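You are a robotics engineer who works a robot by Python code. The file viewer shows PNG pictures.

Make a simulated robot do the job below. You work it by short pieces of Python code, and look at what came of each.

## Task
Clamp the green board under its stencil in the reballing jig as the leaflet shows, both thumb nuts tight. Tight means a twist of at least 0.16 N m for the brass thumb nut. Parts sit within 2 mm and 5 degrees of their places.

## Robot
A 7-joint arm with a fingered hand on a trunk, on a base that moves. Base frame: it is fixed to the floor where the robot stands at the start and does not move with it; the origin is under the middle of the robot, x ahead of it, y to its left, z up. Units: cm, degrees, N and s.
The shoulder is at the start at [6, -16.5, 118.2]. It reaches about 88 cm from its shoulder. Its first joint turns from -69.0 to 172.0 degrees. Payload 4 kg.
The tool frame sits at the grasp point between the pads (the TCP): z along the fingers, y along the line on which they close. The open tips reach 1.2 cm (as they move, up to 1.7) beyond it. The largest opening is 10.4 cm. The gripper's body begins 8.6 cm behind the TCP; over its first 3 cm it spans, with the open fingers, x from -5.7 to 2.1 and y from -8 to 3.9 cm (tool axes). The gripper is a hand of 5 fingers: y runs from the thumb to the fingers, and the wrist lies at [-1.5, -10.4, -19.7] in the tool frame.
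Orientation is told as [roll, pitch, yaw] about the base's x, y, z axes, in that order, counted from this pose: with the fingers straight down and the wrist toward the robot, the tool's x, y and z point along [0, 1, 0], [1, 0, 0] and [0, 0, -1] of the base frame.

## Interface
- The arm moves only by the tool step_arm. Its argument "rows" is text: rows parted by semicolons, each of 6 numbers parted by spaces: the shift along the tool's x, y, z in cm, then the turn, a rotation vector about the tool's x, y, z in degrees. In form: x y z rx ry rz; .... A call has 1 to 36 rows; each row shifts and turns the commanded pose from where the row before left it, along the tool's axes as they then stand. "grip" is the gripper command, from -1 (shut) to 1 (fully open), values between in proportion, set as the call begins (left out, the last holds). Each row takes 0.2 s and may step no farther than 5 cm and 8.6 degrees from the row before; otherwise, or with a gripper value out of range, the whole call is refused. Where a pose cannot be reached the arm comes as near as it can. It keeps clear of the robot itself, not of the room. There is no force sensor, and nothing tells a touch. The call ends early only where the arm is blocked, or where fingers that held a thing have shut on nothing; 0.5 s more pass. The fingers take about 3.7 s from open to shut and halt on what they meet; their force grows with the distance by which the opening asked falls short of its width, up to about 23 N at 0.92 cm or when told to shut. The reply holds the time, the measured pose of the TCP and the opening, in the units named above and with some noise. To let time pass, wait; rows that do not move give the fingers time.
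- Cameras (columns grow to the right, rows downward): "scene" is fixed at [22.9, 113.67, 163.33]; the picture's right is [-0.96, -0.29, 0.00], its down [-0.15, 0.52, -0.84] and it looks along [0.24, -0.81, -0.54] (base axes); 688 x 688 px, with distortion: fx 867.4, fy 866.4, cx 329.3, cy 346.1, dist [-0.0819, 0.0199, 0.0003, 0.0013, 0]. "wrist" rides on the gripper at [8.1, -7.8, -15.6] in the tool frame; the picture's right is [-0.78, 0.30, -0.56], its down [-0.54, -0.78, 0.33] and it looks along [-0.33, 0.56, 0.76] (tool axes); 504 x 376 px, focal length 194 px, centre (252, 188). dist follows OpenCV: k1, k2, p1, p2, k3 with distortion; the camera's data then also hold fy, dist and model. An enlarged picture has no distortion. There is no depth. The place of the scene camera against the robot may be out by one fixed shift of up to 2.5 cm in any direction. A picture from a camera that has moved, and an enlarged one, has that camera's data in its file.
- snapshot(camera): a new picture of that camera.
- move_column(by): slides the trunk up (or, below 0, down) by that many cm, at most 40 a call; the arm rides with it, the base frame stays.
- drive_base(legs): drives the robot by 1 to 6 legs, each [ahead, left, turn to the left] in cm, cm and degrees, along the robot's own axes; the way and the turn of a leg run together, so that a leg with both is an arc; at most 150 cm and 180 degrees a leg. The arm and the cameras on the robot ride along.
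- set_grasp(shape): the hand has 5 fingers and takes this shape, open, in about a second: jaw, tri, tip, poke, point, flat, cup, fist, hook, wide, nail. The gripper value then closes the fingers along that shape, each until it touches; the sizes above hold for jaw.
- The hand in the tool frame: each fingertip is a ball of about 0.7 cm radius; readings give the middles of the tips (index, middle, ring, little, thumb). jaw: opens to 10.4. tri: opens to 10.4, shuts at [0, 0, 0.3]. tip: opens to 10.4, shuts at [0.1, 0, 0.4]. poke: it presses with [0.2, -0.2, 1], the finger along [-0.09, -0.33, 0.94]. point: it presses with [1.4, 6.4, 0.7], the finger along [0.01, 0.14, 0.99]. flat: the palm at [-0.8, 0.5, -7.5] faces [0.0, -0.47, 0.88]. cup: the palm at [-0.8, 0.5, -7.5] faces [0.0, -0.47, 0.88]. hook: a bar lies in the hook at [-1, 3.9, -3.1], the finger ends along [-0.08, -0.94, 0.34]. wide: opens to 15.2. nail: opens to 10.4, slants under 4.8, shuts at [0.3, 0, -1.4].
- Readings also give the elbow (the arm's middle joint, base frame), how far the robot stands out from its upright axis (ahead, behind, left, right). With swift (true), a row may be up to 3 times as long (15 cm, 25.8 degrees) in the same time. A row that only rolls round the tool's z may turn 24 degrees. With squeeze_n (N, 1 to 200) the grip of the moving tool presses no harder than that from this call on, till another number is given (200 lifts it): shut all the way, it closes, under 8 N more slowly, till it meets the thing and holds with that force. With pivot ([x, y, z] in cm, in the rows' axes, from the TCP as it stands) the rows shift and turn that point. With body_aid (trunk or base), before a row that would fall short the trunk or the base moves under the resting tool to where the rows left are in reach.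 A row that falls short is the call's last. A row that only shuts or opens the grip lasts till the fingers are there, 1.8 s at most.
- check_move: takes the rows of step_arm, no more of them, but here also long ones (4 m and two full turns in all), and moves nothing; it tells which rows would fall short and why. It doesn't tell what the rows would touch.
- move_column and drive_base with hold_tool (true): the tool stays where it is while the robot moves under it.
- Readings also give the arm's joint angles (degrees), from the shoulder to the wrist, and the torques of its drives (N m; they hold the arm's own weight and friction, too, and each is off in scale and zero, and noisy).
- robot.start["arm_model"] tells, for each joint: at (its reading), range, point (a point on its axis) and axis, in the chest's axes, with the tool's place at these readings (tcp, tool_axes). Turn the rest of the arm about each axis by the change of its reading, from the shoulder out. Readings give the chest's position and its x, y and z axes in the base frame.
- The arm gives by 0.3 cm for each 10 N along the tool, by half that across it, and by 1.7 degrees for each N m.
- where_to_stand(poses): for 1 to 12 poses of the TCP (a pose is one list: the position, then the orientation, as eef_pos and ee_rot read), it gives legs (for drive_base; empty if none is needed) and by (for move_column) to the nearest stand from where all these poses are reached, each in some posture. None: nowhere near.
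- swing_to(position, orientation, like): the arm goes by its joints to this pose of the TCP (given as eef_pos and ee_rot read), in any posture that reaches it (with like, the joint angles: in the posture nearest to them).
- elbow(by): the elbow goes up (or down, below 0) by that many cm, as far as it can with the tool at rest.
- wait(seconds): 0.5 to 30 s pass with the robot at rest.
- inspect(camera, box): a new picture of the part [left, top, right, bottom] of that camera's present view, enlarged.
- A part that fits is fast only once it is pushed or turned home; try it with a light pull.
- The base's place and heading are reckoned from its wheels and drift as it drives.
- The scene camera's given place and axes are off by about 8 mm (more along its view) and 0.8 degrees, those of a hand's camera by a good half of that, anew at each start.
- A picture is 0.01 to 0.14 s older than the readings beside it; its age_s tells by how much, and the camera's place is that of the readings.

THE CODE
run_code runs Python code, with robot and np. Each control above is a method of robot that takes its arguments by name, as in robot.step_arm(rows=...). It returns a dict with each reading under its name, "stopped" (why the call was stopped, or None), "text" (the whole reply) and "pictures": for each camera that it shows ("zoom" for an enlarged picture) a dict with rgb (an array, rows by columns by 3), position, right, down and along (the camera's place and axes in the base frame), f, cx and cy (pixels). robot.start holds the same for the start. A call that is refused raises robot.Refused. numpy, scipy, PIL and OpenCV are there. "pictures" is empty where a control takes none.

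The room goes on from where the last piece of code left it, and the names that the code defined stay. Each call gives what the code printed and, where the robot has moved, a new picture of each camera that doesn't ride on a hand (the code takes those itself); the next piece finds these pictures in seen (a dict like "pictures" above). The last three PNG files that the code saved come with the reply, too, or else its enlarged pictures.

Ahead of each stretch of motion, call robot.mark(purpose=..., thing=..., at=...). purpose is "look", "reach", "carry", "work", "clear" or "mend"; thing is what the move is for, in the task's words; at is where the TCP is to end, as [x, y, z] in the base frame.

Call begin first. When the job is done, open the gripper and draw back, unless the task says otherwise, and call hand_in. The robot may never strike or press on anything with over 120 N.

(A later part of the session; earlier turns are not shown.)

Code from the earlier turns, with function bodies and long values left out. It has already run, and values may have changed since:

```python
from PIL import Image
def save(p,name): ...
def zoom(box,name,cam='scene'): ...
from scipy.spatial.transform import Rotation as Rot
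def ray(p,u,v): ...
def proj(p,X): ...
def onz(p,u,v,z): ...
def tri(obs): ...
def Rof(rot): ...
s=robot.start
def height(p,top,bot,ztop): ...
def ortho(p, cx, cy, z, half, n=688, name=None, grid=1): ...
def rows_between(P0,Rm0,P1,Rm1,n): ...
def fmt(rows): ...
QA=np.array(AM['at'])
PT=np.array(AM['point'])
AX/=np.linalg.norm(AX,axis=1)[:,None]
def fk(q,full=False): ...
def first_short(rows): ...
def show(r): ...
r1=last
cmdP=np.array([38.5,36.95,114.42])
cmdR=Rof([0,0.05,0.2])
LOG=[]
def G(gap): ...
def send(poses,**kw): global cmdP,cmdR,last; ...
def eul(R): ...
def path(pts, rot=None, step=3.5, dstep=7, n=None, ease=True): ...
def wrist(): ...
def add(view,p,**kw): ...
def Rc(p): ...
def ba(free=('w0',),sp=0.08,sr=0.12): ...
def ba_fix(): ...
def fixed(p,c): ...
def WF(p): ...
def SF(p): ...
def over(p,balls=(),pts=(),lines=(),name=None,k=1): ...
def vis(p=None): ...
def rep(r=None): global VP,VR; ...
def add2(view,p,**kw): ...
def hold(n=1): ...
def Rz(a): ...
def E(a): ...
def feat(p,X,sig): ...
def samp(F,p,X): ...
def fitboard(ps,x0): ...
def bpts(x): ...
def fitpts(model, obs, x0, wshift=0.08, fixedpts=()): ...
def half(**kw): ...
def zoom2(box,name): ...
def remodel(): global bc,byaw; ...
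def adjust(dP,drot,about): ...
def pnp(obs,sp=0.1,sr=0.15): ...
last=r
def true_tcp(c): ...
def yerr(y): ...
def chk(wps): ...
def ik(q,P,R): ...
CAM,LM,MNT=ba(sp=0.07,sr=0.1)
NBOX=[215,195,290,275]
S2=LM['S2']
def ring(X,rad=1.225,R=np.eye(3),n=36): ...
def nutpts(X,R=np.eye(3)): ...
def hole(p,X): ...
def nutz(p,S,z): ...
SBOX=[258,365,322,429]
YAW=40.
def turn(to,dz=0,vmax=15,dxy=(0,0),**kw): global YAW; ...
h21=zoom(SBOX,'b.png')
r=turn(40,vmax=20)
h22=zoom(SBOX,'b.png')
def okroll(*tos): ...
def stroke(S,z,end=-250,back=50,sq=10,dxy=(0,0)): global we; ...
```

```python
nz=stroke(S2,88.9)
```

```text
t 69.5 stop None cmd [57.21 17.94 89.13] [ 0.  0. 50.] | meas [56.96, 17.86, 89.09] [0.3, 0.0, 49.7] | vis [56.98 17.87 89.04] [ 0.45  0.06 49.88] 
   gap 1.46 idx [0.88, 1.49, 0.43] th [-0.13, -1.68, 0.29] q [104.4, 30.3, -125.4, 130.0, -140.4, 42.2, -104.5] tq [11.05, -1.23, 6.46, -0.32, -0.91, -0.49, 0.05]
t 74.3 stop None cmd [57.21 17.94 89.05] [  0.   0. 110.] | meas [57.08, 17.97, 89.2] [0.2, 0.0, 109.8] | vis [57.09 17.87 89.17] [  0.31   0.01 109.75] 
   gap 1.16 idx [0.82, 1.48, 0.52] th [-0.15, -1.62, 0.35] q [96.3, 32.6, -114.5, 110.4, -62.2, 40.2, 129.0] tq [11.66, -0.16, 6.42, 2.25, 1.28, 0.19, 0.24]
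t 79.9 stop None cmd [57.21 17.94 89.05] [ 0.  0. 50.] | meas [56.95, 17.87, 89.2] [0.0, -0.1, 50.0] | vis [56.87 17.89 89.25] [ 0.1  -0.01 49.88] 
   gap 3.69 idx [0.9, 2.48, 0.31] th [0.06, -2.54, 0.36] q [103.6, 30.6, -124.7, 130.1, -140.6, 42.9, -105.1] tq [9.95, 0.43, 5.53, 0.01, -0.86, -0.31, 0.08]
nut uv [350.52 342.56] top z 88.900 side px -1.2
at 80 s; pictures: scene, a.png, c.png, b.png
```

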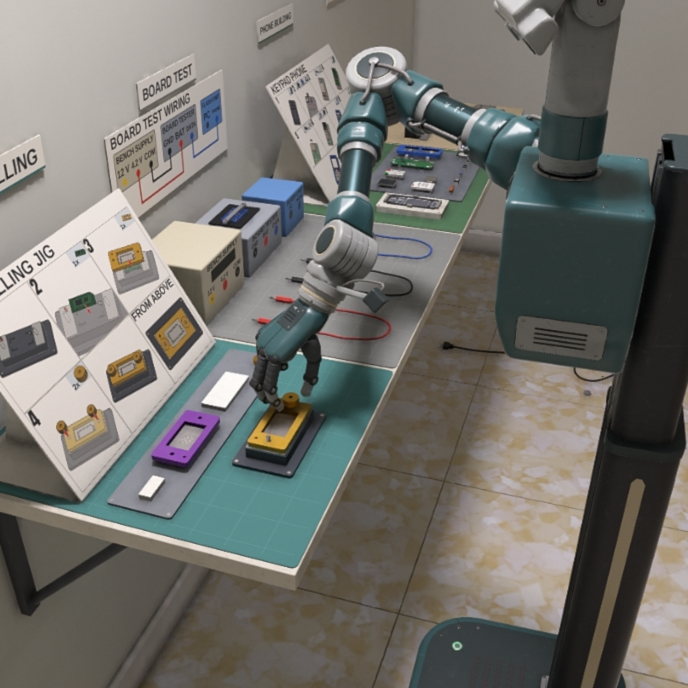

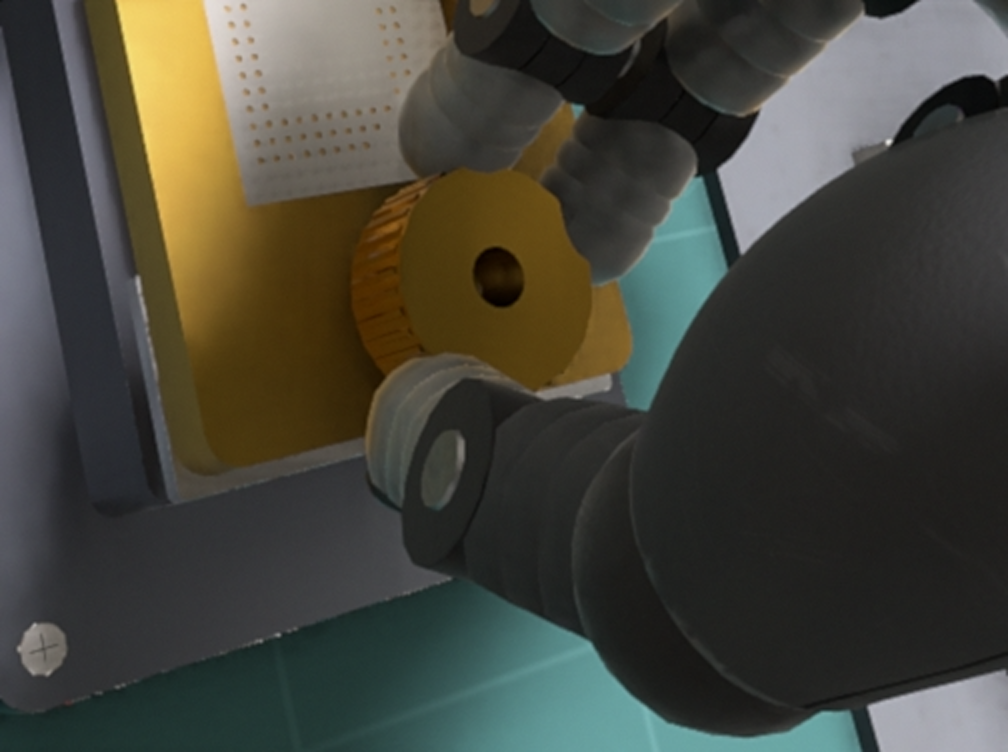

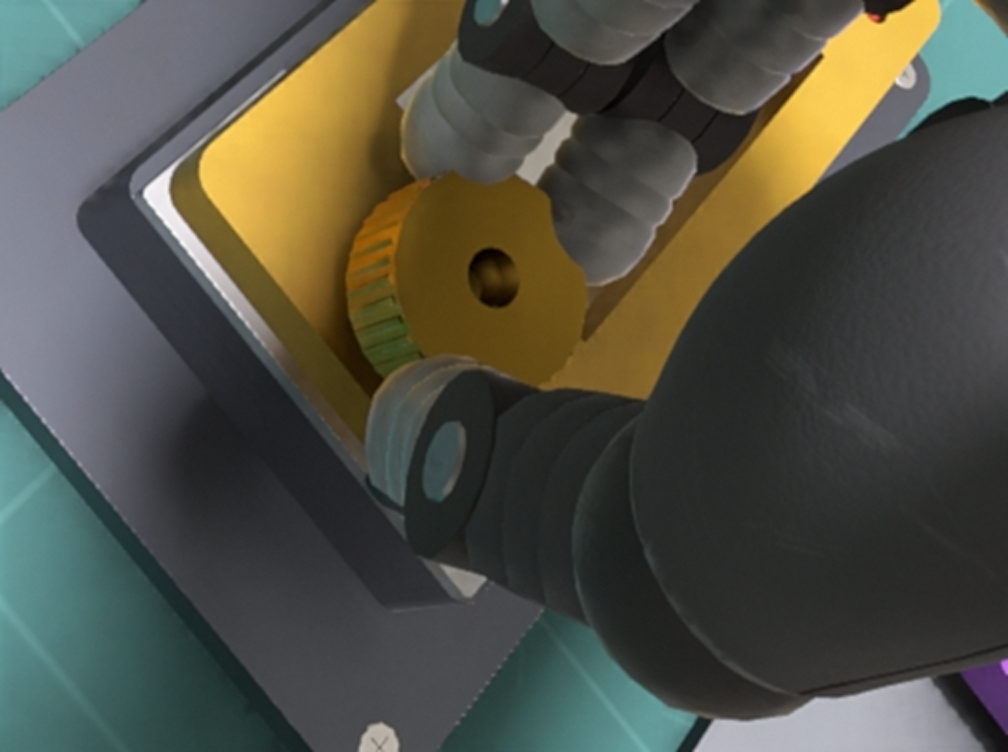

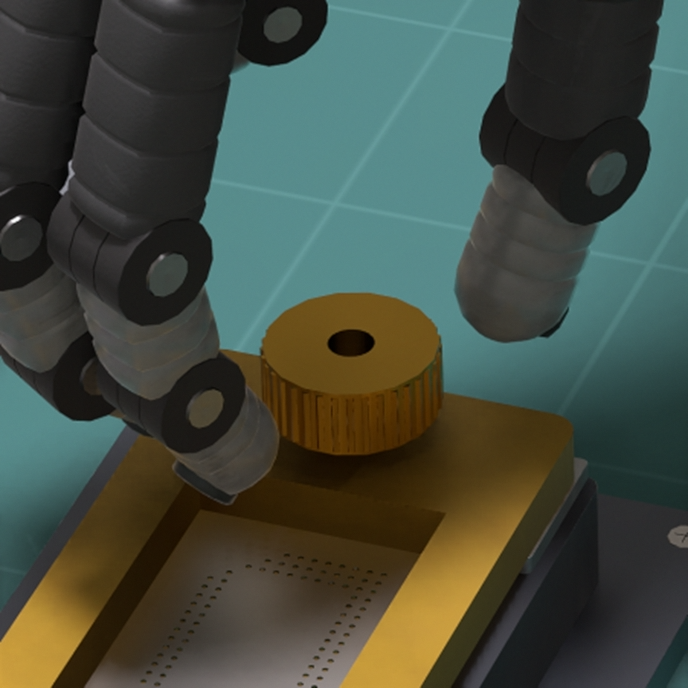

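```python
def where(S,z):
    p=robot.inspect(camera='wrist',box=NBOX)['pictures']['zoom'];P,R=vis(p);W=WF(p);X=np.r_[S[:2],z]
    P0_=0.5*P+0.5*(np.array(last['eef_pos'])+[0,0.04,0.09])
    uv=hole(W,X)
    if uv is None: print('no wrist hole');return P0_
    o,d=ray(W,*uv);o=o+P0_-P;e=(X-o)-d*((X-o)@d)
    print('where',P0_,'+',e,'uv',uv*2);return P0_+e
def grab(S,z,sq=10,up=0.06):
    d=np.r_[S[:2],z+up]-where(S,z);print('corr',d);assert np.linalg.norm(d)<0.6
    r=send([(cmdP+d,cmdR)]*6,grip=-1,squeeze_n=sq);rep();assert 1.1<r['finger_gap']<2.2
assert okroll(-250,50)
grab(S2,nz)
ws=zoom2(NBOX,'a.png')
r=turn(-250,dz=-0.083);rep()
we=zoom2(NBOX,'c.png');where(S2,88.82)
```

```text
where [56.91 17.9  89.27] + [0.02 0.11 0.02] uv [491.82 287.56]
corr [ 0.1  -0.   -0.33]
t 81.6 stop None cmd [57.31 17.93 88.72] [ 0.  0. 50.] | meas [57.08, 17.94, 88.75] [0.1, -0.1, 50.0] | vis [57.02 17.91 88.84] [ 0.17 -0.2  50.03] 
   gap 1.84 idx [0.86, 1.63, 0.37] th [0.06, -1.71, 0.32] q [102.9, 30.7, -124.9, 129.8, -141.3, 42.7, -105.1] tq [10.46, -0.02, 5.86, 0.73, -0.77, -0.26, 0.11]
t 86.4 stop None cmd [57.31 17.93 88.63] [  0.   0. 110.] | meas [57.07, 17.99, 88.75] [0.2, 0.0, 110.0] | vis [57.   17.89 88.8 ] [  0.21  -0.01 110.03] 
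   gap 1.56 idx [0.84, 1.38, 0.37] th [-0.01, -1.63, 0.25] q [94.1, 33.0, -112.8, 110.0, -64.3, 41.2, 129.6] tq [12.46, 0.41, 7.25, -0.33, 0.23, -0.76, -0.02]
where [57.04 17.96 88.82] + [-0.01 -0.02 -0.02] uv [509.39 277.7 ]
at 86 s; pictures: scene, a.png, c.png
```

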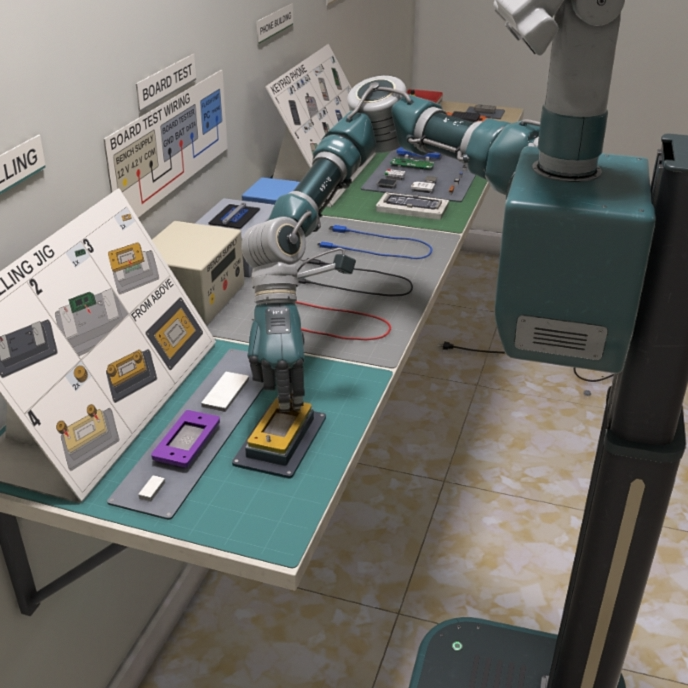

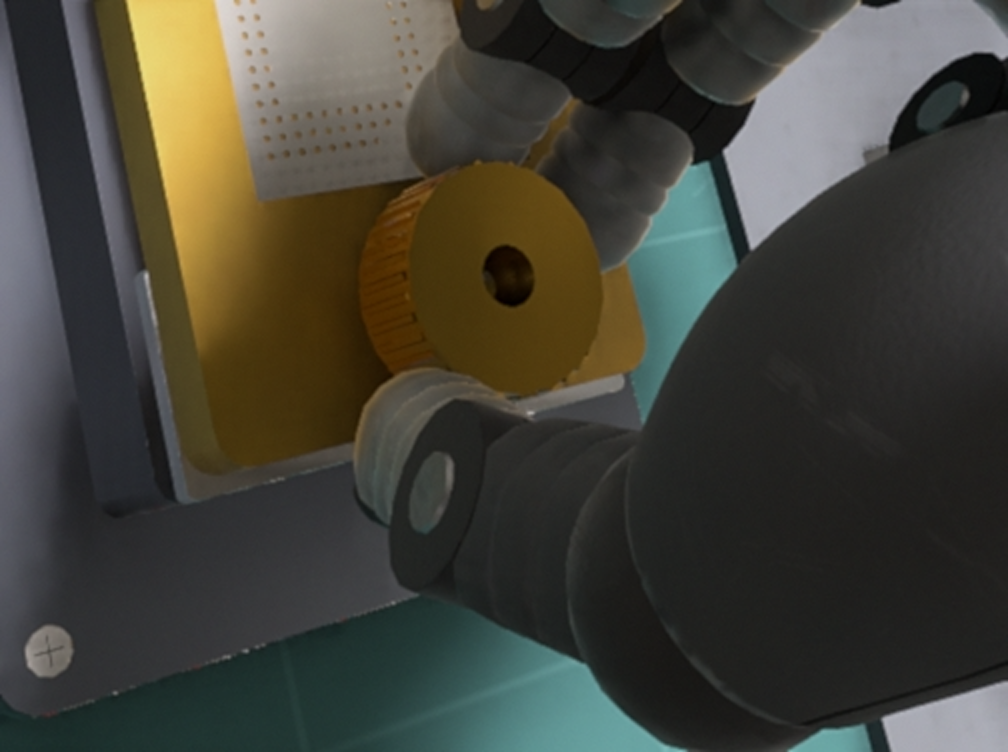

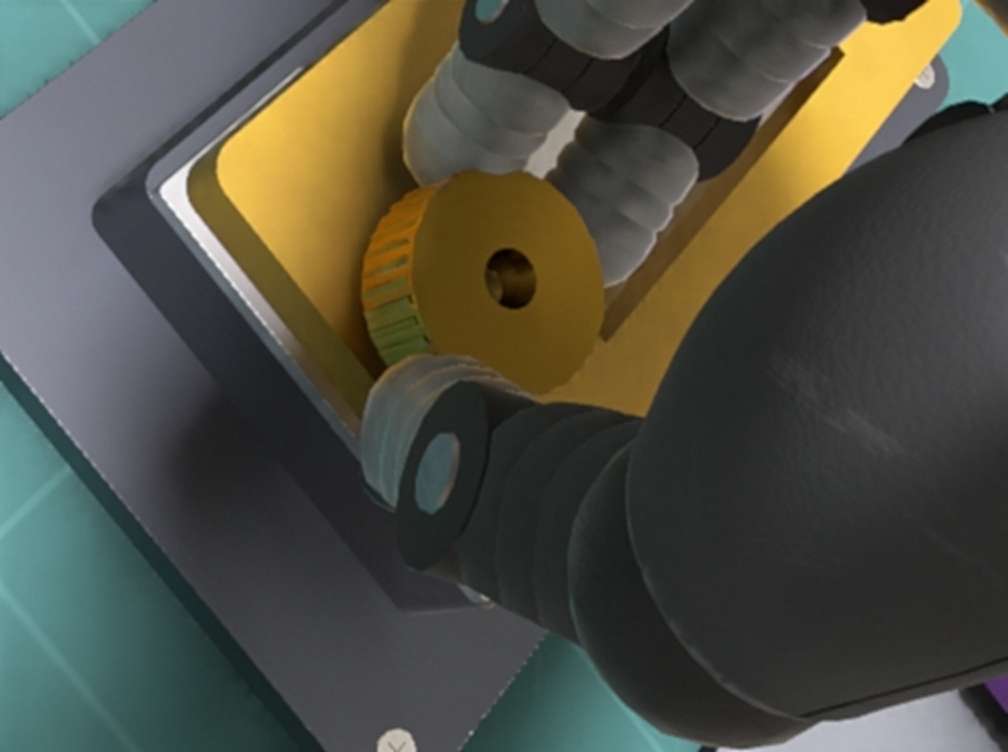

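```python
r=send(hold(1),grip=G(3.5));rep();assert r['finger_gap']>3.2
r=turn(50,vmax=20,dz=0.1);rep()
h=zoom(SBOX,'b.png');nz=nutz(h,S2,88.82);print(where(S2,nz))
```

```text
t 87.9 stop None cmd [57.31 17.93 88.63] [  0.   0. 110.] | meas [57.22, 17.95, 88.73] [0.1, -0.1, 110.0] | vis [57.13 17.92 88.78] [  0.14  -0.11 109.98] 
   gap 3.51 idx [0.92, 2.42, 0.43] th [-0.02, -2.57, 0.35] q [94.1, 33.1, -112.7, 110.0, -64.2, 41.3, 129.4] tq [11.7, -0.03, 6.69, 0.28, 0.49, -0.55, 0.02]
t 92.2 stop None cmd [57.31 17.93 88.73] [ 0.  0. 50.] | meas [57.07, 17.91, 88.88] [0.0, 0.1, 50.0] | vis [57.13 17.97 88.93] [ 0.1   0.09 49.93] 
   gap 3.52 idx [0.92, 2.42, 0.43] th [-0.02, -2.57, 0.35] q [103.2, 30.7, -124.5, 129.7, -140.2, 42.9, -105.9] tq [10.33, 0.24, 5.91, 0.58, -0.84, -0.16, 0.07]
nut uv [350.58 347.49] top z 88.820 side px -1.3
where [57.1  17.96 88.95] + [ 0.02 -0.01  0.01] uv [489.25 280.35]
[57.11 17.95 88.96]
at 92 s; pictures: scene, b.png
```

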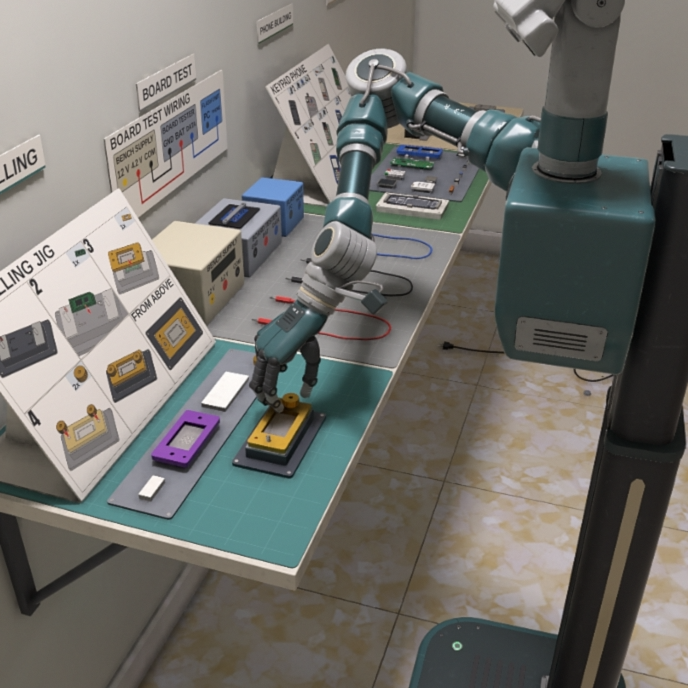

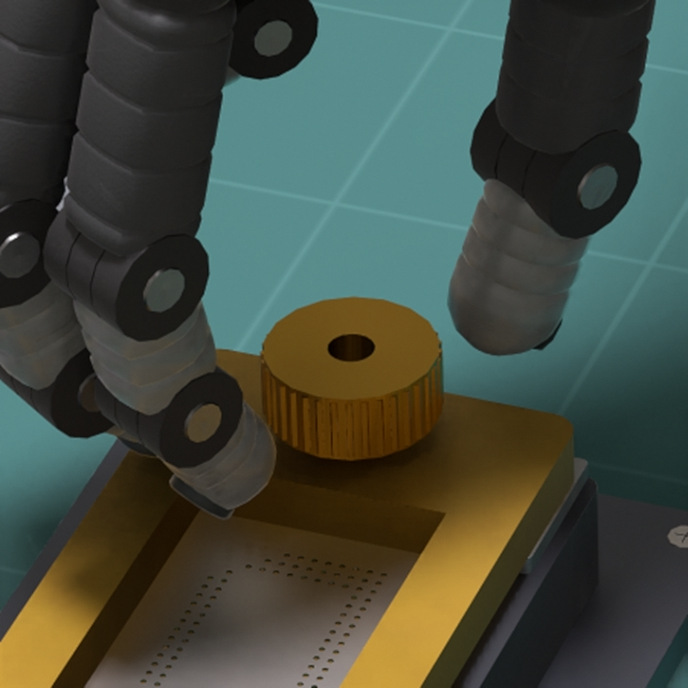

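```python
def gravA(q):
    R=np.eye(3);t=np.zeros(3);ps=[];axs=[];Rs=[]
    for i in range(7):
        ps.append(R@PT[i]+t);axs.append(R@AX[i]);Ri=Rot.from_rotvec(AX[i]*np.radians(q[i]-QA[i])).as_matrix();t=t+R@(PT[i]-Ri@PT[i]);R=R@Ri;Rs.append(R)
    A=np.zeros((7,28))
    for i in range(7):
        for j in range(i,7): A[i,3*j:3*j+3]=np.cross([0,0,1.],axs[i])@Rs[j]
        A[i,21+i]=1
    return A
SG=np.array([.4,.6,.4,.45,.12,.12,.045])
def fitgrav():
    global GP
    fr=[l[2] for l in LOG if l[2]['finger_gap']>3.2 and not(4.5<l[2]['finger_gap']<5.5)]+[s,r1]
    A=np.vstack([gravA(f['joint angles'])/SG[:,None] for f in fr]);b=np.concatenate([np.array(f['joint torques'])/SG for f in fr])
    GP=np.linalg.solve(A.T@A+np.diag([.01]*21+list(1/SG**2/4)),A.T@b);print(len(fr),'resid',((A@GP-b).reshape(-1,7)*SG).std(0))
fitgrav()
def wrench(rs):
    if isinstance(rs,dict): rs=[rs]
    q=np.mean([r['joint angles'] for r in rs],0);e=np.mean([r['joint torques'] for r in rs],0)-gravA(q)@GP
    p,Rt,J,_=fk(q,True);J[:3]/=100;sg=SG*np.sqrt(.25+.75/len(rs));A=J.T/sg[:,None];H=A.T@A+np.diag(1/np.array([6,6,6,.06,.06,1])**2)
    x=np.linalg.solve(H,A.T@(e/sg));return x,np.sqrt(np.linalg.inv(H)[5,5])
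for l in LOG[-17:]:
    print(l[2]['clock'],l[2]['finger_gap'],l[2]['ee_rot'][2],*wrench(l[2]))
STR=[]
def knurl(S,z):
    p=robot.inspect(camera='wrist',box=[228,208,268,242])['pictures']['zoom'];STR.append(p['rgb'].astype(np.uint8))
    ims=STR[-6:];ims=ims+[ims[0]*0]*(-len(ims)%2)
    Image.fromarray(np.vstack([np.hstack(ims[i:i+2]) for i in range(0,len(ims),2)])).save('a.png')
grab(S2,nz,sq=18,up=0.1);print(wrench(last));knurl(S2,nz)
r=turn(-10,dz=-0.015);rep();print(wrench(last));knurl(S2,nz)
h=zoom(SBOX,'b.png');nutz(h,S2,88.82)
```

```text
21 resid [0.34 0.5  0.18 0.26 0.08 0.07 0.04]
45.4 1.71 39.9 [-2.5  -3.02 -0.36 -0.01  0.02  0.04] 0.06351781165997794
47.9 1.64 -80.0 [-2.44 -0.03  0.92  0.01  0.02 -0.06] 0.06711911248563525
50.7 1.56 130.0 [ 0.77 -3.14  0.11 -0.01 -0.01 -0.01] 0.06457679486342997
52.2 3.66 130.2 [-0.12  0.26  0.68 -0.01 -0.    0.05] 0.06456679221242141
55.9 3.65 40.2 [-0.31 -0.51  0.34 -0.01  0.01  0.05] 0.06219397056252033
57.6 1.84 40.1 [-1.15 -1.97  2.72  0.   -0.    0.03] 0.06213944193002187
62.4 1.77 109.7 [ 0.4  -1.64  2.62  0.    0.    0.03] 0.06847371111229673
63.9 3.37 110.0 [-0.2   0.11 -0.28 -0.01  0.   -0.01] 0.0682738704955874
67.8 3.37 50.2 [-0.2   0.24 -0.53  0.    0.   -0.03] 0.06264086097378295
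69.5 1.46 49.7 [ 0.78  1.79  0.28 -0.01  0.01  0.06] 0.06261075151744806
74.3 1.16 109.8 [-4.5  -2.41  3.88  0.01  0.    0.02] 0.06798410016408218
76.0 3.75 110.0 [-0.09  0.15  0.49 -0.01 -0.    0.1 ] 0.06809810396851071
79.9 3.69 50.0 [ 0.68  1.   -1.61  0.01  0.   -0.01] 0.06280717533322396
81.6 1.84 50.0 [-0.46 -0.2   0.66  0.   -0.   -0.05] 0.06277469534375885
86.4 1.56 110.0 [ 1.84 -0.35  1.22 -0.   -0.    0.02] 0.06793473091982097
87.9 3.51 110.0 [ 0.14 -0.16  0.45  0.    0.    0.04] 0.06796326813227513
92.2 3.52 50.0 [-0.03 -0.36  0.33  0.   -0.01 -0.03] 0.06261561821400083
where [57.1  17.96 88.95] + [ 0.02 -0.01  0.01] uv [489.2  280.45]
corr [-0.08  0.06 -0.04]
t 94.6 stop None cmd [57.23 18.   88.69] [ 0.  0. 50.] | meas [57.15, 17.93, 88.81] [0.0, 0.1, 49.9] | vis [56.99 18.03 88.87] [ 0.    0.15 49.9 ] 
   gap 1.57 idx [0.91, 1.46, 0.5] th [-0.01, -1.5, 0.37] q [103.1, 30.6, -124.3, 129.9, -140.4, 43.3, -105.6] tq [10.24, -1.84, 6.62, 1.48, -0.83, -0.71, 0.19]
(array([-1.31,  2.3 ,  0.6 , -0.01, -0.02, -0.04]), np.float64(0.06269524598808583))
t 96.2 stop None cmd [57.23 18.   88.68] [  0.   0. -10.] | meas [57.01, 17.91, 88.82] [0.1, 0.3, -9.8] | vis [56.92 18.03 88.82] [ 0.14  0.33 -9.84] 
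   gap 1.42 idx [0.76, 1.48, 0.46] th [-0.11, -1.61, 0.35] q [90.1, 16.1, -110.1, 128.1, -132.8, 95.9, -53.6] tq [11.2, -1.07, 7.16, 1.04, -1.55, -0.13, 0.14]
(array([ 0.29,  3.68,  1.82,  0.  , -0.  ,  0.08]), np.float64(0.06439130610494088))
nut uv [350.89 348.53] top z 88.802 side px -1.0
at 96 s; pictures: scene, a.png, b.png
```

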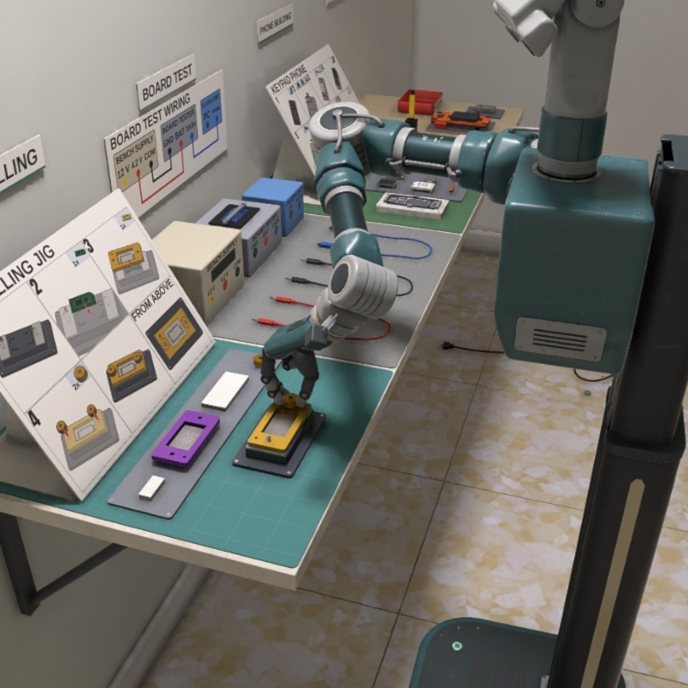

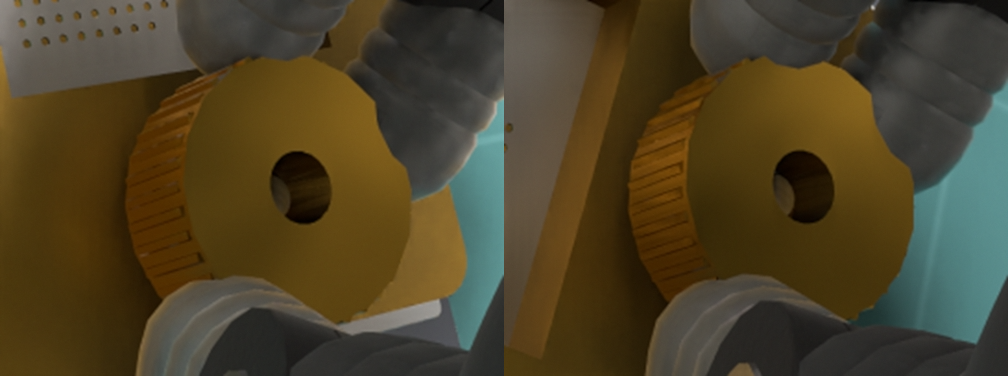

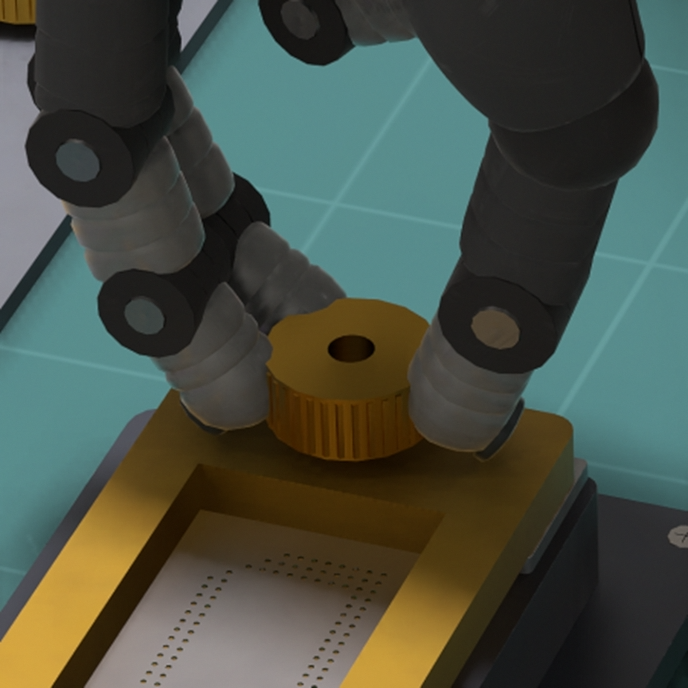

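```python
def tighten(S,z,step=60,lim=-250,thr=-0.15):
    while YAW>lim+1:
        to=max(lim,YAW-step);r=turn(to,dz=(to-YAW)/3600*0.7);rep();x,_=wrench(r);print('   wrench',x);knurl(S,z)
        if r['stopped'] or x[5]<thr or r['finger_gap']<0.9: break
tighten(S2,88.8)
h=zoom(SBOX,'b.png');nutz(h,S2,88.8)
```

```text
t 97.7 stop None cmd [57.23 18.   88.66] [  0.   0. -70.] | meas [56.8, 17.94, 88.76] [-0.3, 0.0, -69.6] | vis [56.99 17.86 88.88] [ -0.22  -0.04 -69.65] 
   gap 1.42 idx [0.76, 1.48, 0.46] th [0.14, -1.57, 0.31] q [86.1, 4.0, -103.6, 107.2, -101.6, 114.9, -6.2] tq [12.25, -0.02, 7.32, 0.11, -1.41, 0.52, 0.23]
   wrench [ 4.22  3.33  0.59  0.01 -0.01  0.01]
t 99.4 stop None cmd [57.23 18.   88.65] [   0.    0. -130.] | meas [57.05, 18.09, 88.74] [-0.2, -0.1, -130.1] | vis [57.04 17.95 88.9 ] [  -0.19   -0.25 -130.09] 
   gap 1.45 idx [0.94, 1.49, 0.39] th [0.14, -1.57, 0.31] q [90.6, 3.5, -107.8, 88.7, -67.9, 103.0, 34.2] tq [12.72, 1.61, 6.12, -0.97, -0.3, 0.93, 0.06]
   wrench [ 2.81 -0.89 -0.59  0.01  0.    0.09]
t 101.1 stop None cmd [57.23 18.   88.64] [  0.   0. 170.] | meas [57.0, 18.01, 88.85] [0.0, -0.1, 170.0] | vis [56.98 17.98 88.86] [ -0.05  -0.17 170.06] 
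   gap 1.41 idx [0.78, 1.38, 0.33] th [0.03, -1.59, 0.42] q [87.7, 17.6, -103.9, 90.6, -55.4, 82.1, 76.2] tq [12.53, 1.23, 6.69, 1.33, 1.38, 0.85, 0.22]
   wrench [-2.53 -2.02  1.87  0.02  0.   -0.07]
t 102.7 stop None cmd [57.23 18.   88.63] [  0.   0. 110.] | meas [57.0, 17.97, 88.75] [-0.1, -0.2, 109.7] | vis [57.06 17.83 88.8 ] [ -0.03  -0.2  109.68] 
   gap 1.41 idx [0.85, 1.45, 0.41] th [0.03, -1.59, 0.42] q [94.1, 33.3, -112.5, 110.4, -64.6, 41.2, 130.0] tq [12.12, 0.2, 6.94, 1.19, 1.0, -0.06, 0.14]
   wrench [-2.32 -2.42  3.98  0.    0.01  0.04]
nut uv [352.1  352.02] top z 88.744 side px 0.1
at 103 s; pictures: scene, a.png, b.png
```

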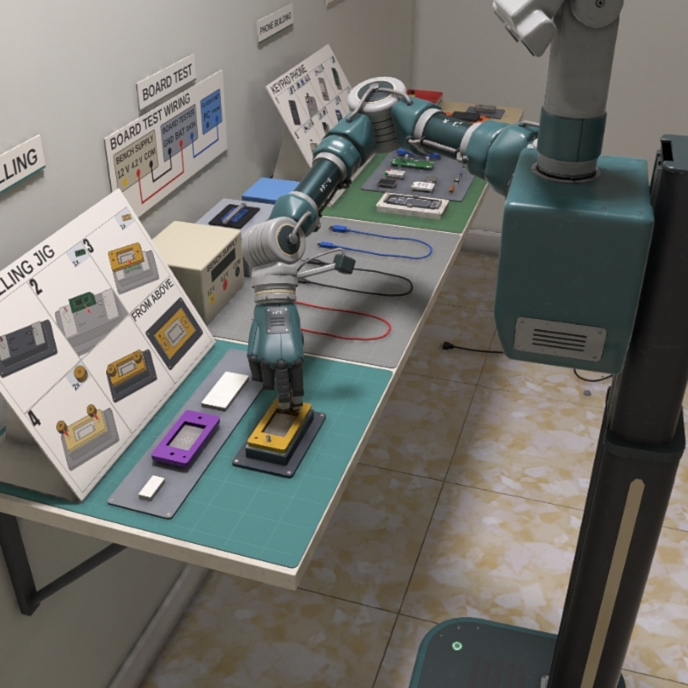

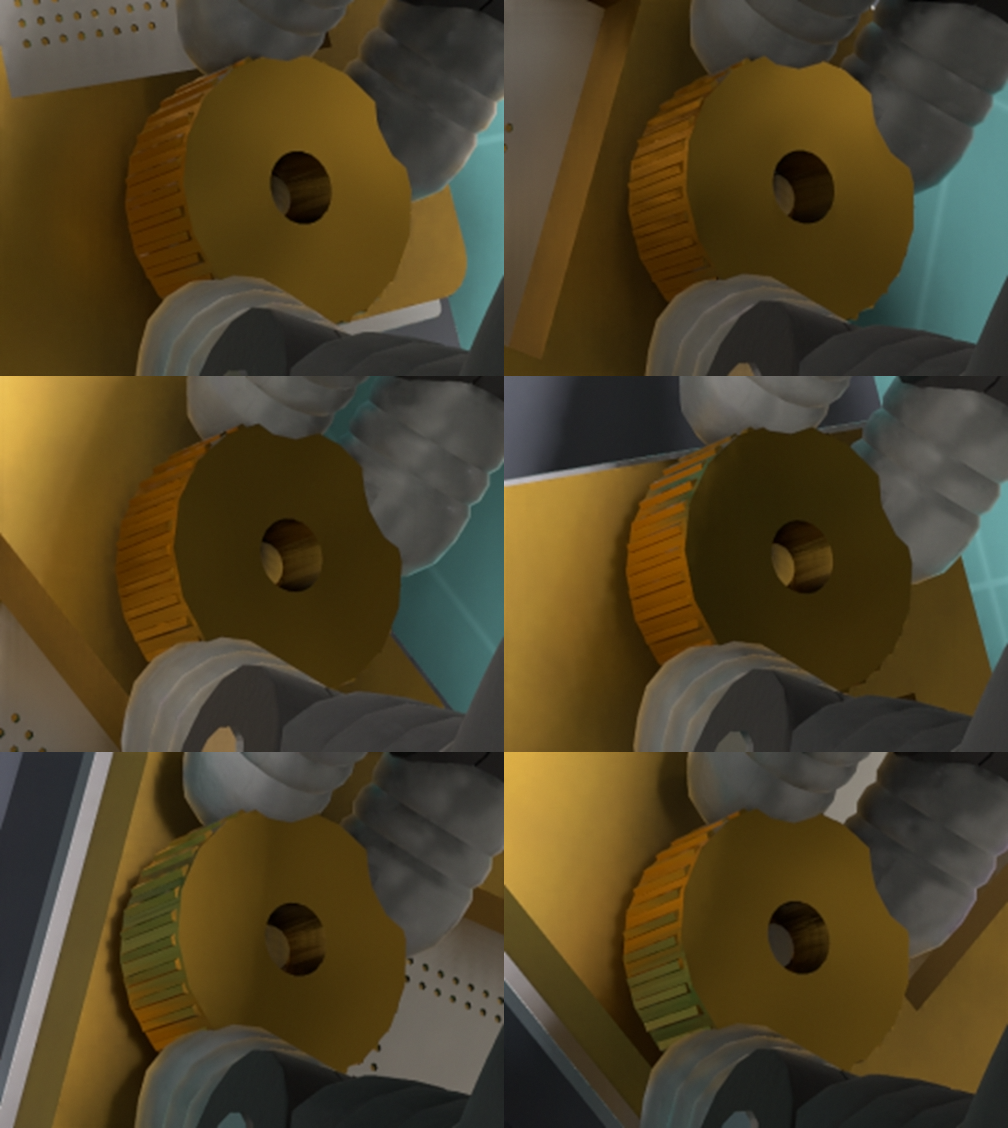

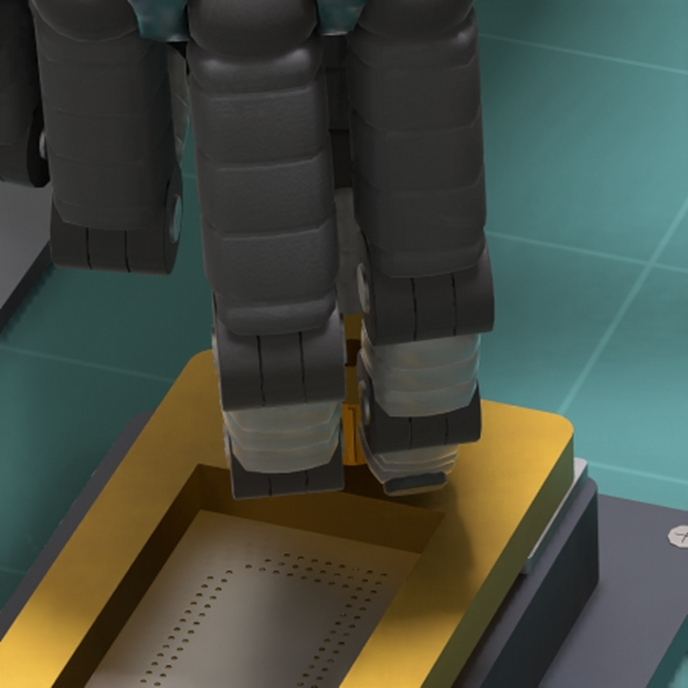

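```python
r=send(hold(1),grip=G(3.5));rep();assert r['finger_gap']>3.2
r=turn(50,vmax=20,dz=0.04);rep()
h=zoom([272,385,310,423],'b.png');nz=nutz(h,S2,88.74);print(where(S2,nz))
w23=zoom2([170,140,300,290],'a.png');hs2=zoom([228,380,328,480],'c.png')
```

```text
t 104.2 stop None cmd [57.23 18.   88.63] [  0.   0. 110.] | meas [56.99, 17.92, 88.74] [-0.2, -0.2, 109.9] | vis [56.97 17.93 88.83] [  0.01  -0.25 109.96] 
   gap 3.55 idx [0.89, 2.42, 0.41] th [0.05, -2.65, 0.32] q [94.2, 33.3, -112.5, 110.5, -64.6, 41.2, 129.9] tq [11.28, -0.53, 6.77, -0.01, 0.43, -0.56, 0.04]
t 108.6 stop None cmd [57.23 18.   88.67] [ 0.  0. 50.] | meas [56.99, 17.96, 88.73] [0.2, -0.2, 50.0] | vis [56.94 18.04 88.88] [ 0.4  -0.12 50.01] 
   gap 3.61 idx [0.93, 2.51, 0.45] th [0.05, -2.65, 0.32] q [102.9, 31.0, -124.2, 129.9, -140.5, 42.9, -105.8] tq [10.32, 0.0, 5.75, 0.54, -0.85, -0.12, 0.09]
nut uv [339.54 251.96] top z 88.730 side px -1.1
where [56.96 18.02 88.85] + [0.02 0.03 0.01] uv [502.88 287.72]
[56.98 18.05 88.86]
at 109 s; pictures: scene, b.png, a.png, c.png
```

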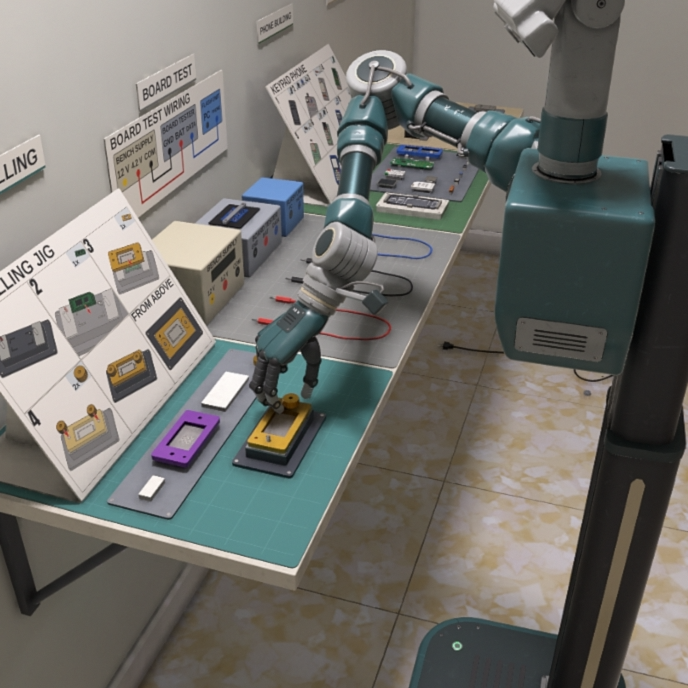

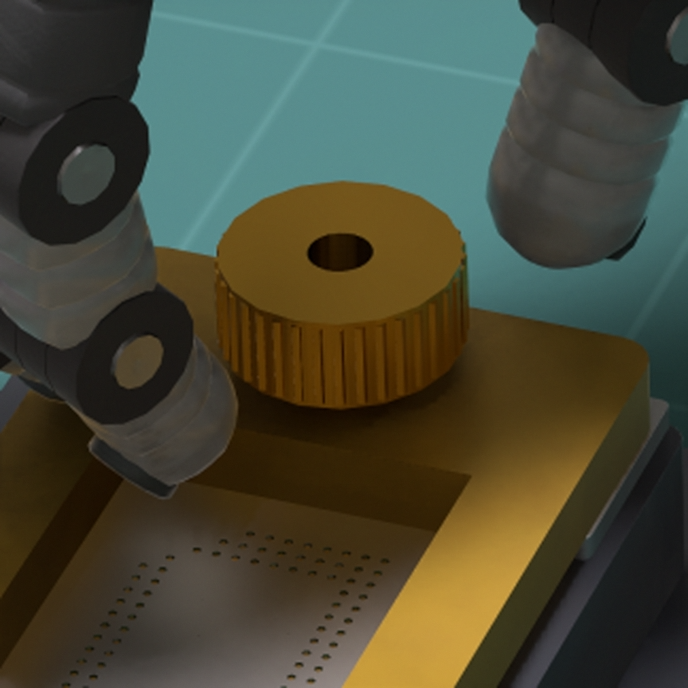

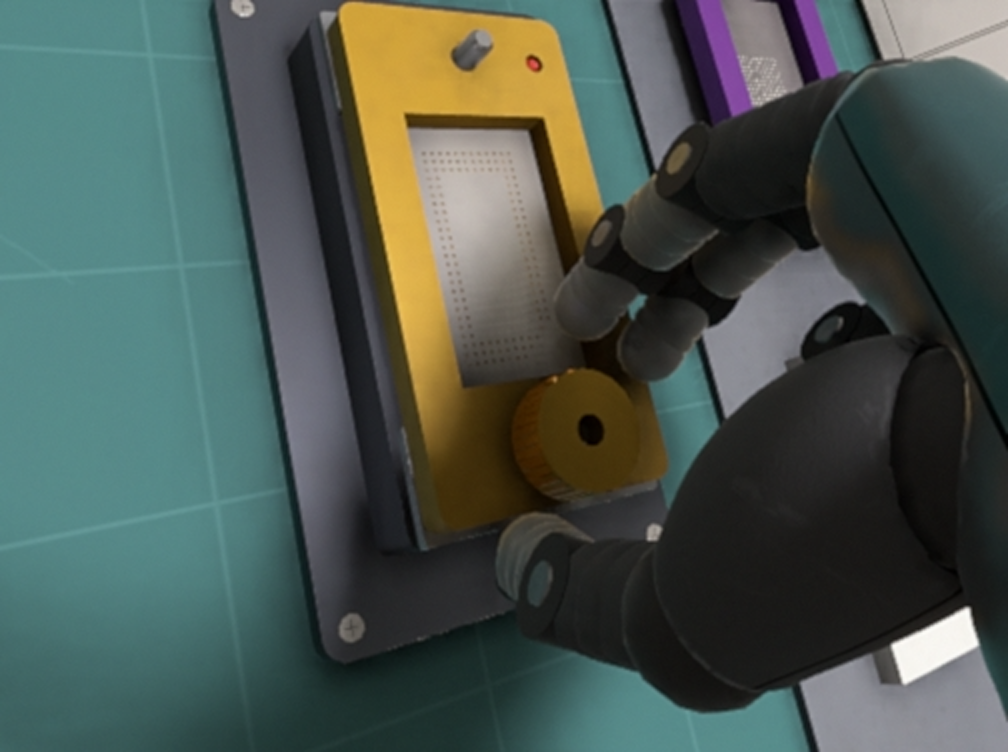

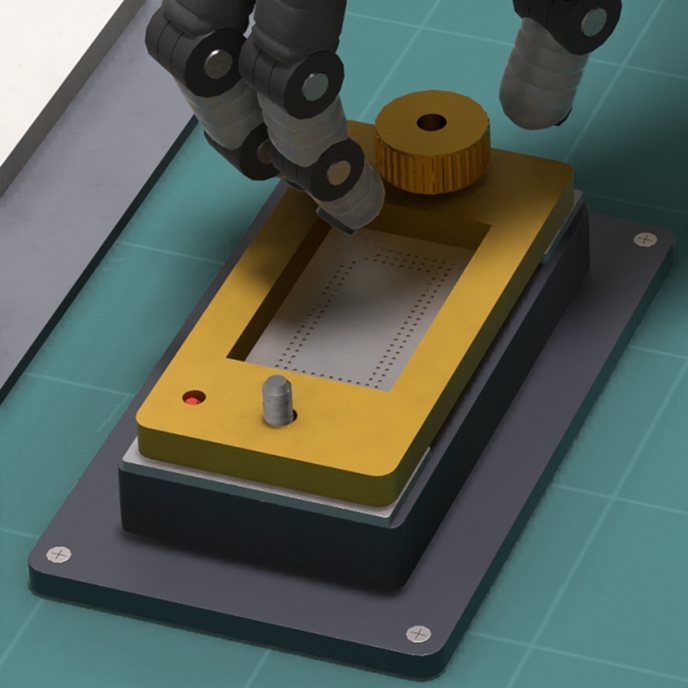

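```python
STR.clear()
grab(S2,nz,sq=18,up=0.1);print(wrench(last));knurl(S2,nz)
tighten(S2,88.7)
h=zoom(SBOX,'b.png');nutz(h,S2,88.7)
```

```text
where [56.96 18.02 88.85] + [0.01 0.03 0.01] uv [503.06 287.57]
corr [ 0.06 -0.04 -0.03]
t 111.3 stop None cmd [57.29 17.95 88.64] [ 0.  0. 50.] | meas [57.06, 17.91, 88.79] [0.4, -0.1, 50.1] | vis [57.03 17.81 88.93] [ 0.42 -0.18 50.06] 
   gap 1.47 idx [0.85, 1.34, 0.4] th [-0.14, -1.72, 0.26] q [102.9, 31.1, -124.3, 129.8, -140.5, 42.7, -106.0] tq [10.59, -0.3, 5.84, 0.31, -0.72, -0.26, 0.07]
(array([-0.18, -0.23,  0.39, -0.  ,  0.  , -0.02]), np.float64(0.06300381210857145))
t 113.0 stop None cmd [57.29 17.95 88.63] [  0.   0. -10.] | meas [56.95, 17.93, 88.76] [0.2, 0.3, -10.2] | vis [57.03 17.93 88.84] [  0.37   0.28 -10.15] 
   gap 1.3 idx [1.02, 1.21, 0.32] th [-0.21, -1.65, 0.33] q [89.9, 16.3, -110.0, 128.1, -132.9, 96.0, -53.4] tq [11.32, 1.12, 5.22, -0.92, -1.17, 1.34, 0.06]
   wrench [ 3.46 -2.4  -0.42 -0.01  0.   -0.05]
t 114.7 stop None cmd [57.29 17.95 88.61] [  0.   0. -70.] | meas [57.05, 18.14, 88.7] [0.0, 0.0, -69.9] | vis [57.16 18.07 88.8 ] [ -0.01  -0.03 -69.82] 
   gap 1.18 idx [0.93, 0.96, 0.42] th [-0.34, -1.5, 0.17] q [86.0, 4.1, -103.7, 107.1, -102.0, 114.7, -6.1] tq [10.51, -0.16, 5.12, 1.31, 1.1, 1.61, 0.12]
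   wrench [-5.21 -3.56  2.25 -0.01  0.01 -0.32]
nut uv [390.82 388.06] top z 88.144 side px 37.4
at 115 s; pictures: scene, a.png, b.png
```

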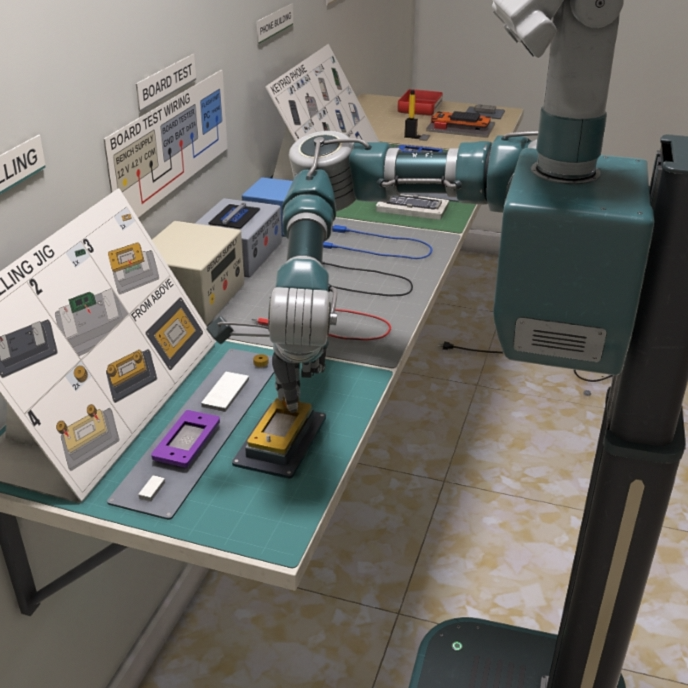

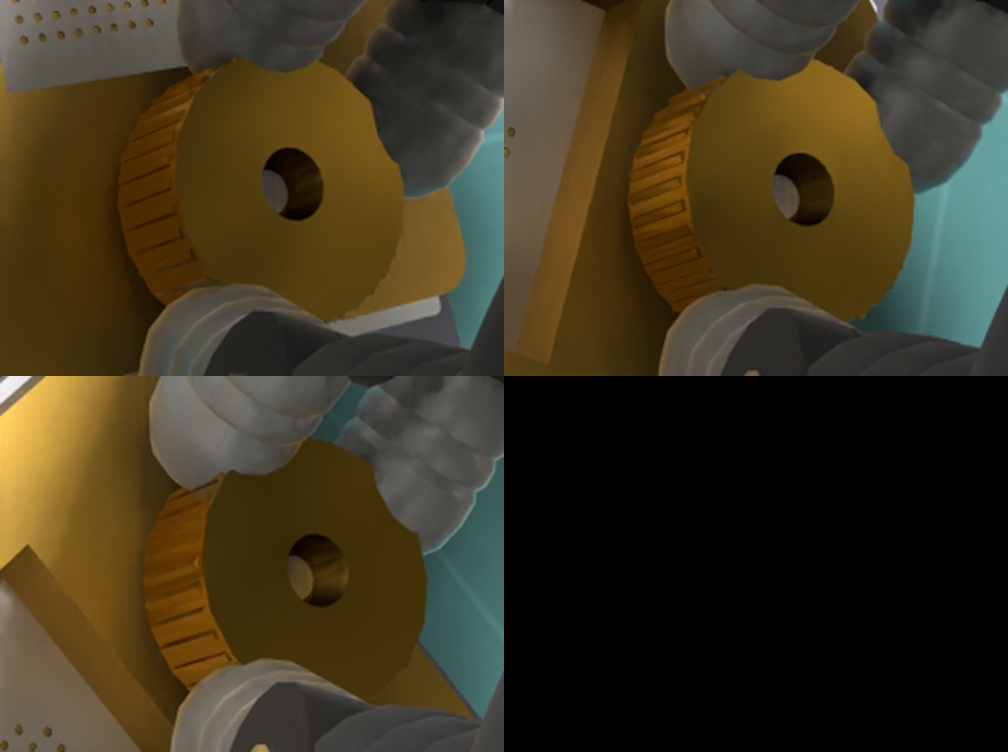

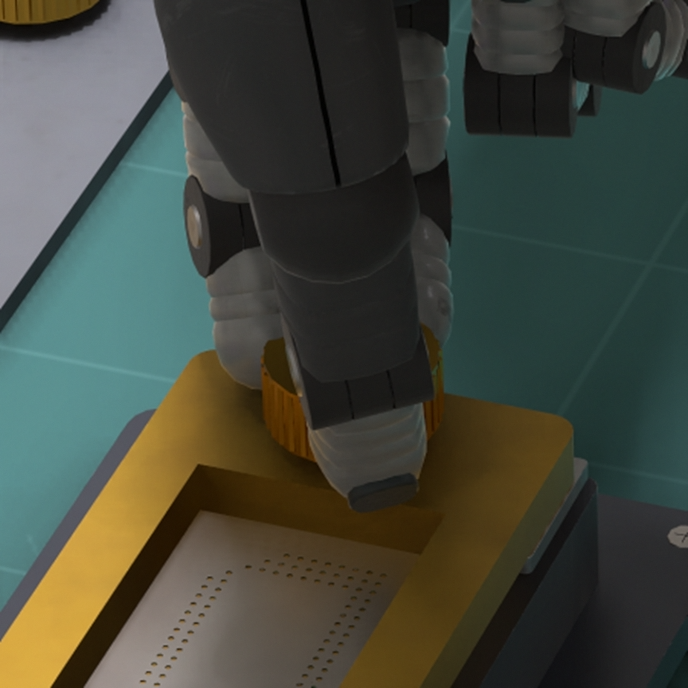

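```python
rs=[last]+[robot.wait(seconds=0.5) for i in range(3)]
for r in rs: print(r['joint torques'],wrench(r)[0])
print(wrench(rs))
```

```text
[10.51, -0.16, 5.12, 1.31, 1.1, 1.61, 0.12] [-5.21 -3.56  2.25 -0.01  0.01 -0.32]
[10.39, 0.16, 4.84, 2.08, 1.62, 1.58, 0.08] [-7.4  -4.09  2.65  0.    0.02 -0.37]
[10.46, 0.73, 4.86, 1.4, 1.42, 1.54, 0.06] [-6.14 -4.14  1.85  0.01  0.03 -0.31]
[10.37, 0.62, 4.81, 1.47, 1.44, 1.55, 0.13] [-6.26 -4.13  1.8   0.    0.02 -0.4 ]
(array([-6.21, -3.99,  2.2 ,  0.01,  0.04, -0.36]), np.float64(0.04986529700977286))
at 116 s; pictures: scene
```

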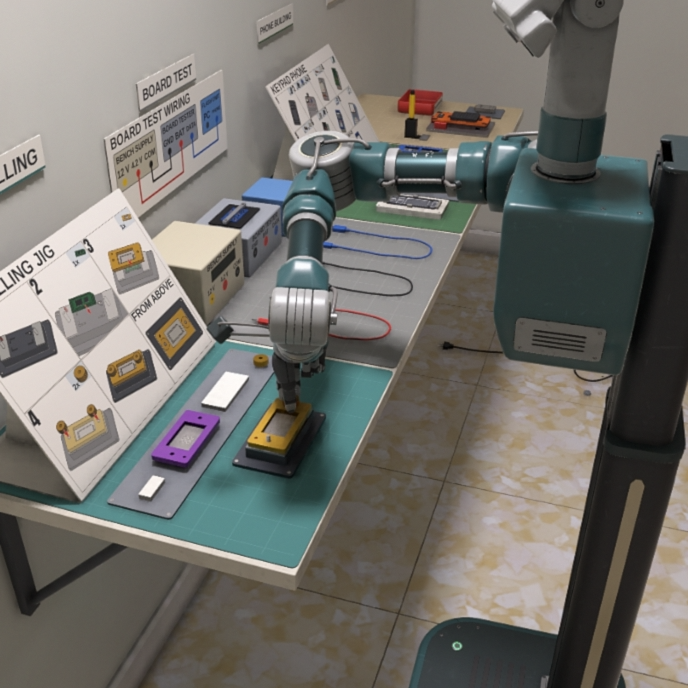

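```python
robot.mark(purpose='clear',thing='brass thumb nut',at=[S2[0],S2[1],91])
r=send(hold(1),grip=G(4.0));rep();print(wrench(r));assert r['finger_gap']>3.4
NB=LM['NB'];robot.mark(purpose='reach',thing='second brass thumb nut',at=[NB[0],NB[1],85.93])
off=cmdP-(0.5*VP+0.5*(np.array(r['eef_pos'])+[0,0.04,0.09]));print(off)
Pg=np.r_[NB[:2],87.8]+off+[0.05,0.05,0.05]
pp=path([cmdP+[0,0,7],Pg+[0,0,6],Pg],[0,0,0],step=3,dstep=8)
r=send(pp);YAW=0.;rep()
w24=zoom2([195,175,315,295],'a.png');h24=zoom([215,305,305,395],'b.png');h=zoom(SBOX,'c.png');z2fin=nutz(h,S2,88.7)
print(where(NB,NB[2]))
```

```text
t 117.9 stop None cmd [57.29 17.95 88.61] [  0.   0. -70.] | meas [57.02, 17.94, 88.66] [-0.1, 0.2, -70.0] | vis [57.18 17.88 88.78] [  0.01   0.13 -69.93] 
   gap 3.94 idx [0.87, 2.76, 0.43] th [0.03, -2.89, 0.26] q [86.0, 4.2, -103.7, 107.1, -101.9, 114.6, -6.1] tq [11.59, -0.17, 5.96, 0.61, -0.22, 0.87, 0.03]
(array([-0.11,  0.23,  0.66,  0.01,  0.01,  0.03]), np.float64(0.06696951439476308))
[ 0.18  0.02 -0.15]
t 121.7 stop None cmd [66.9   5.09 87.7 ] [0. 0. 0.] | meas [66.62, 5.12, 87.81] [-0.1, 0.1, 0.1] | vis [66.7   5.15 87.81] [-0.07  0.16  0.07] 
   gap 3.95 idx [0.87, 2.76, 0.43] th [0.05, -2.79, 0.34] q [97.8, 42.3, -121.1, 123.4, -140.5, 65.9, -80.9] tq [11.38, -1.28, 6.42, 0.32, -0.93, 0.22, 0.07]
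nut uv [350.98 352.68] top z 88.732 side px -1.1
where [66.66  5.15 87.85] + [-0.01 -0.02  0.01] uv [412.08 320.43]
[66.65  5.13 87.86]
at 122 s; pictures: scene, a.png, b.png, c.png
```

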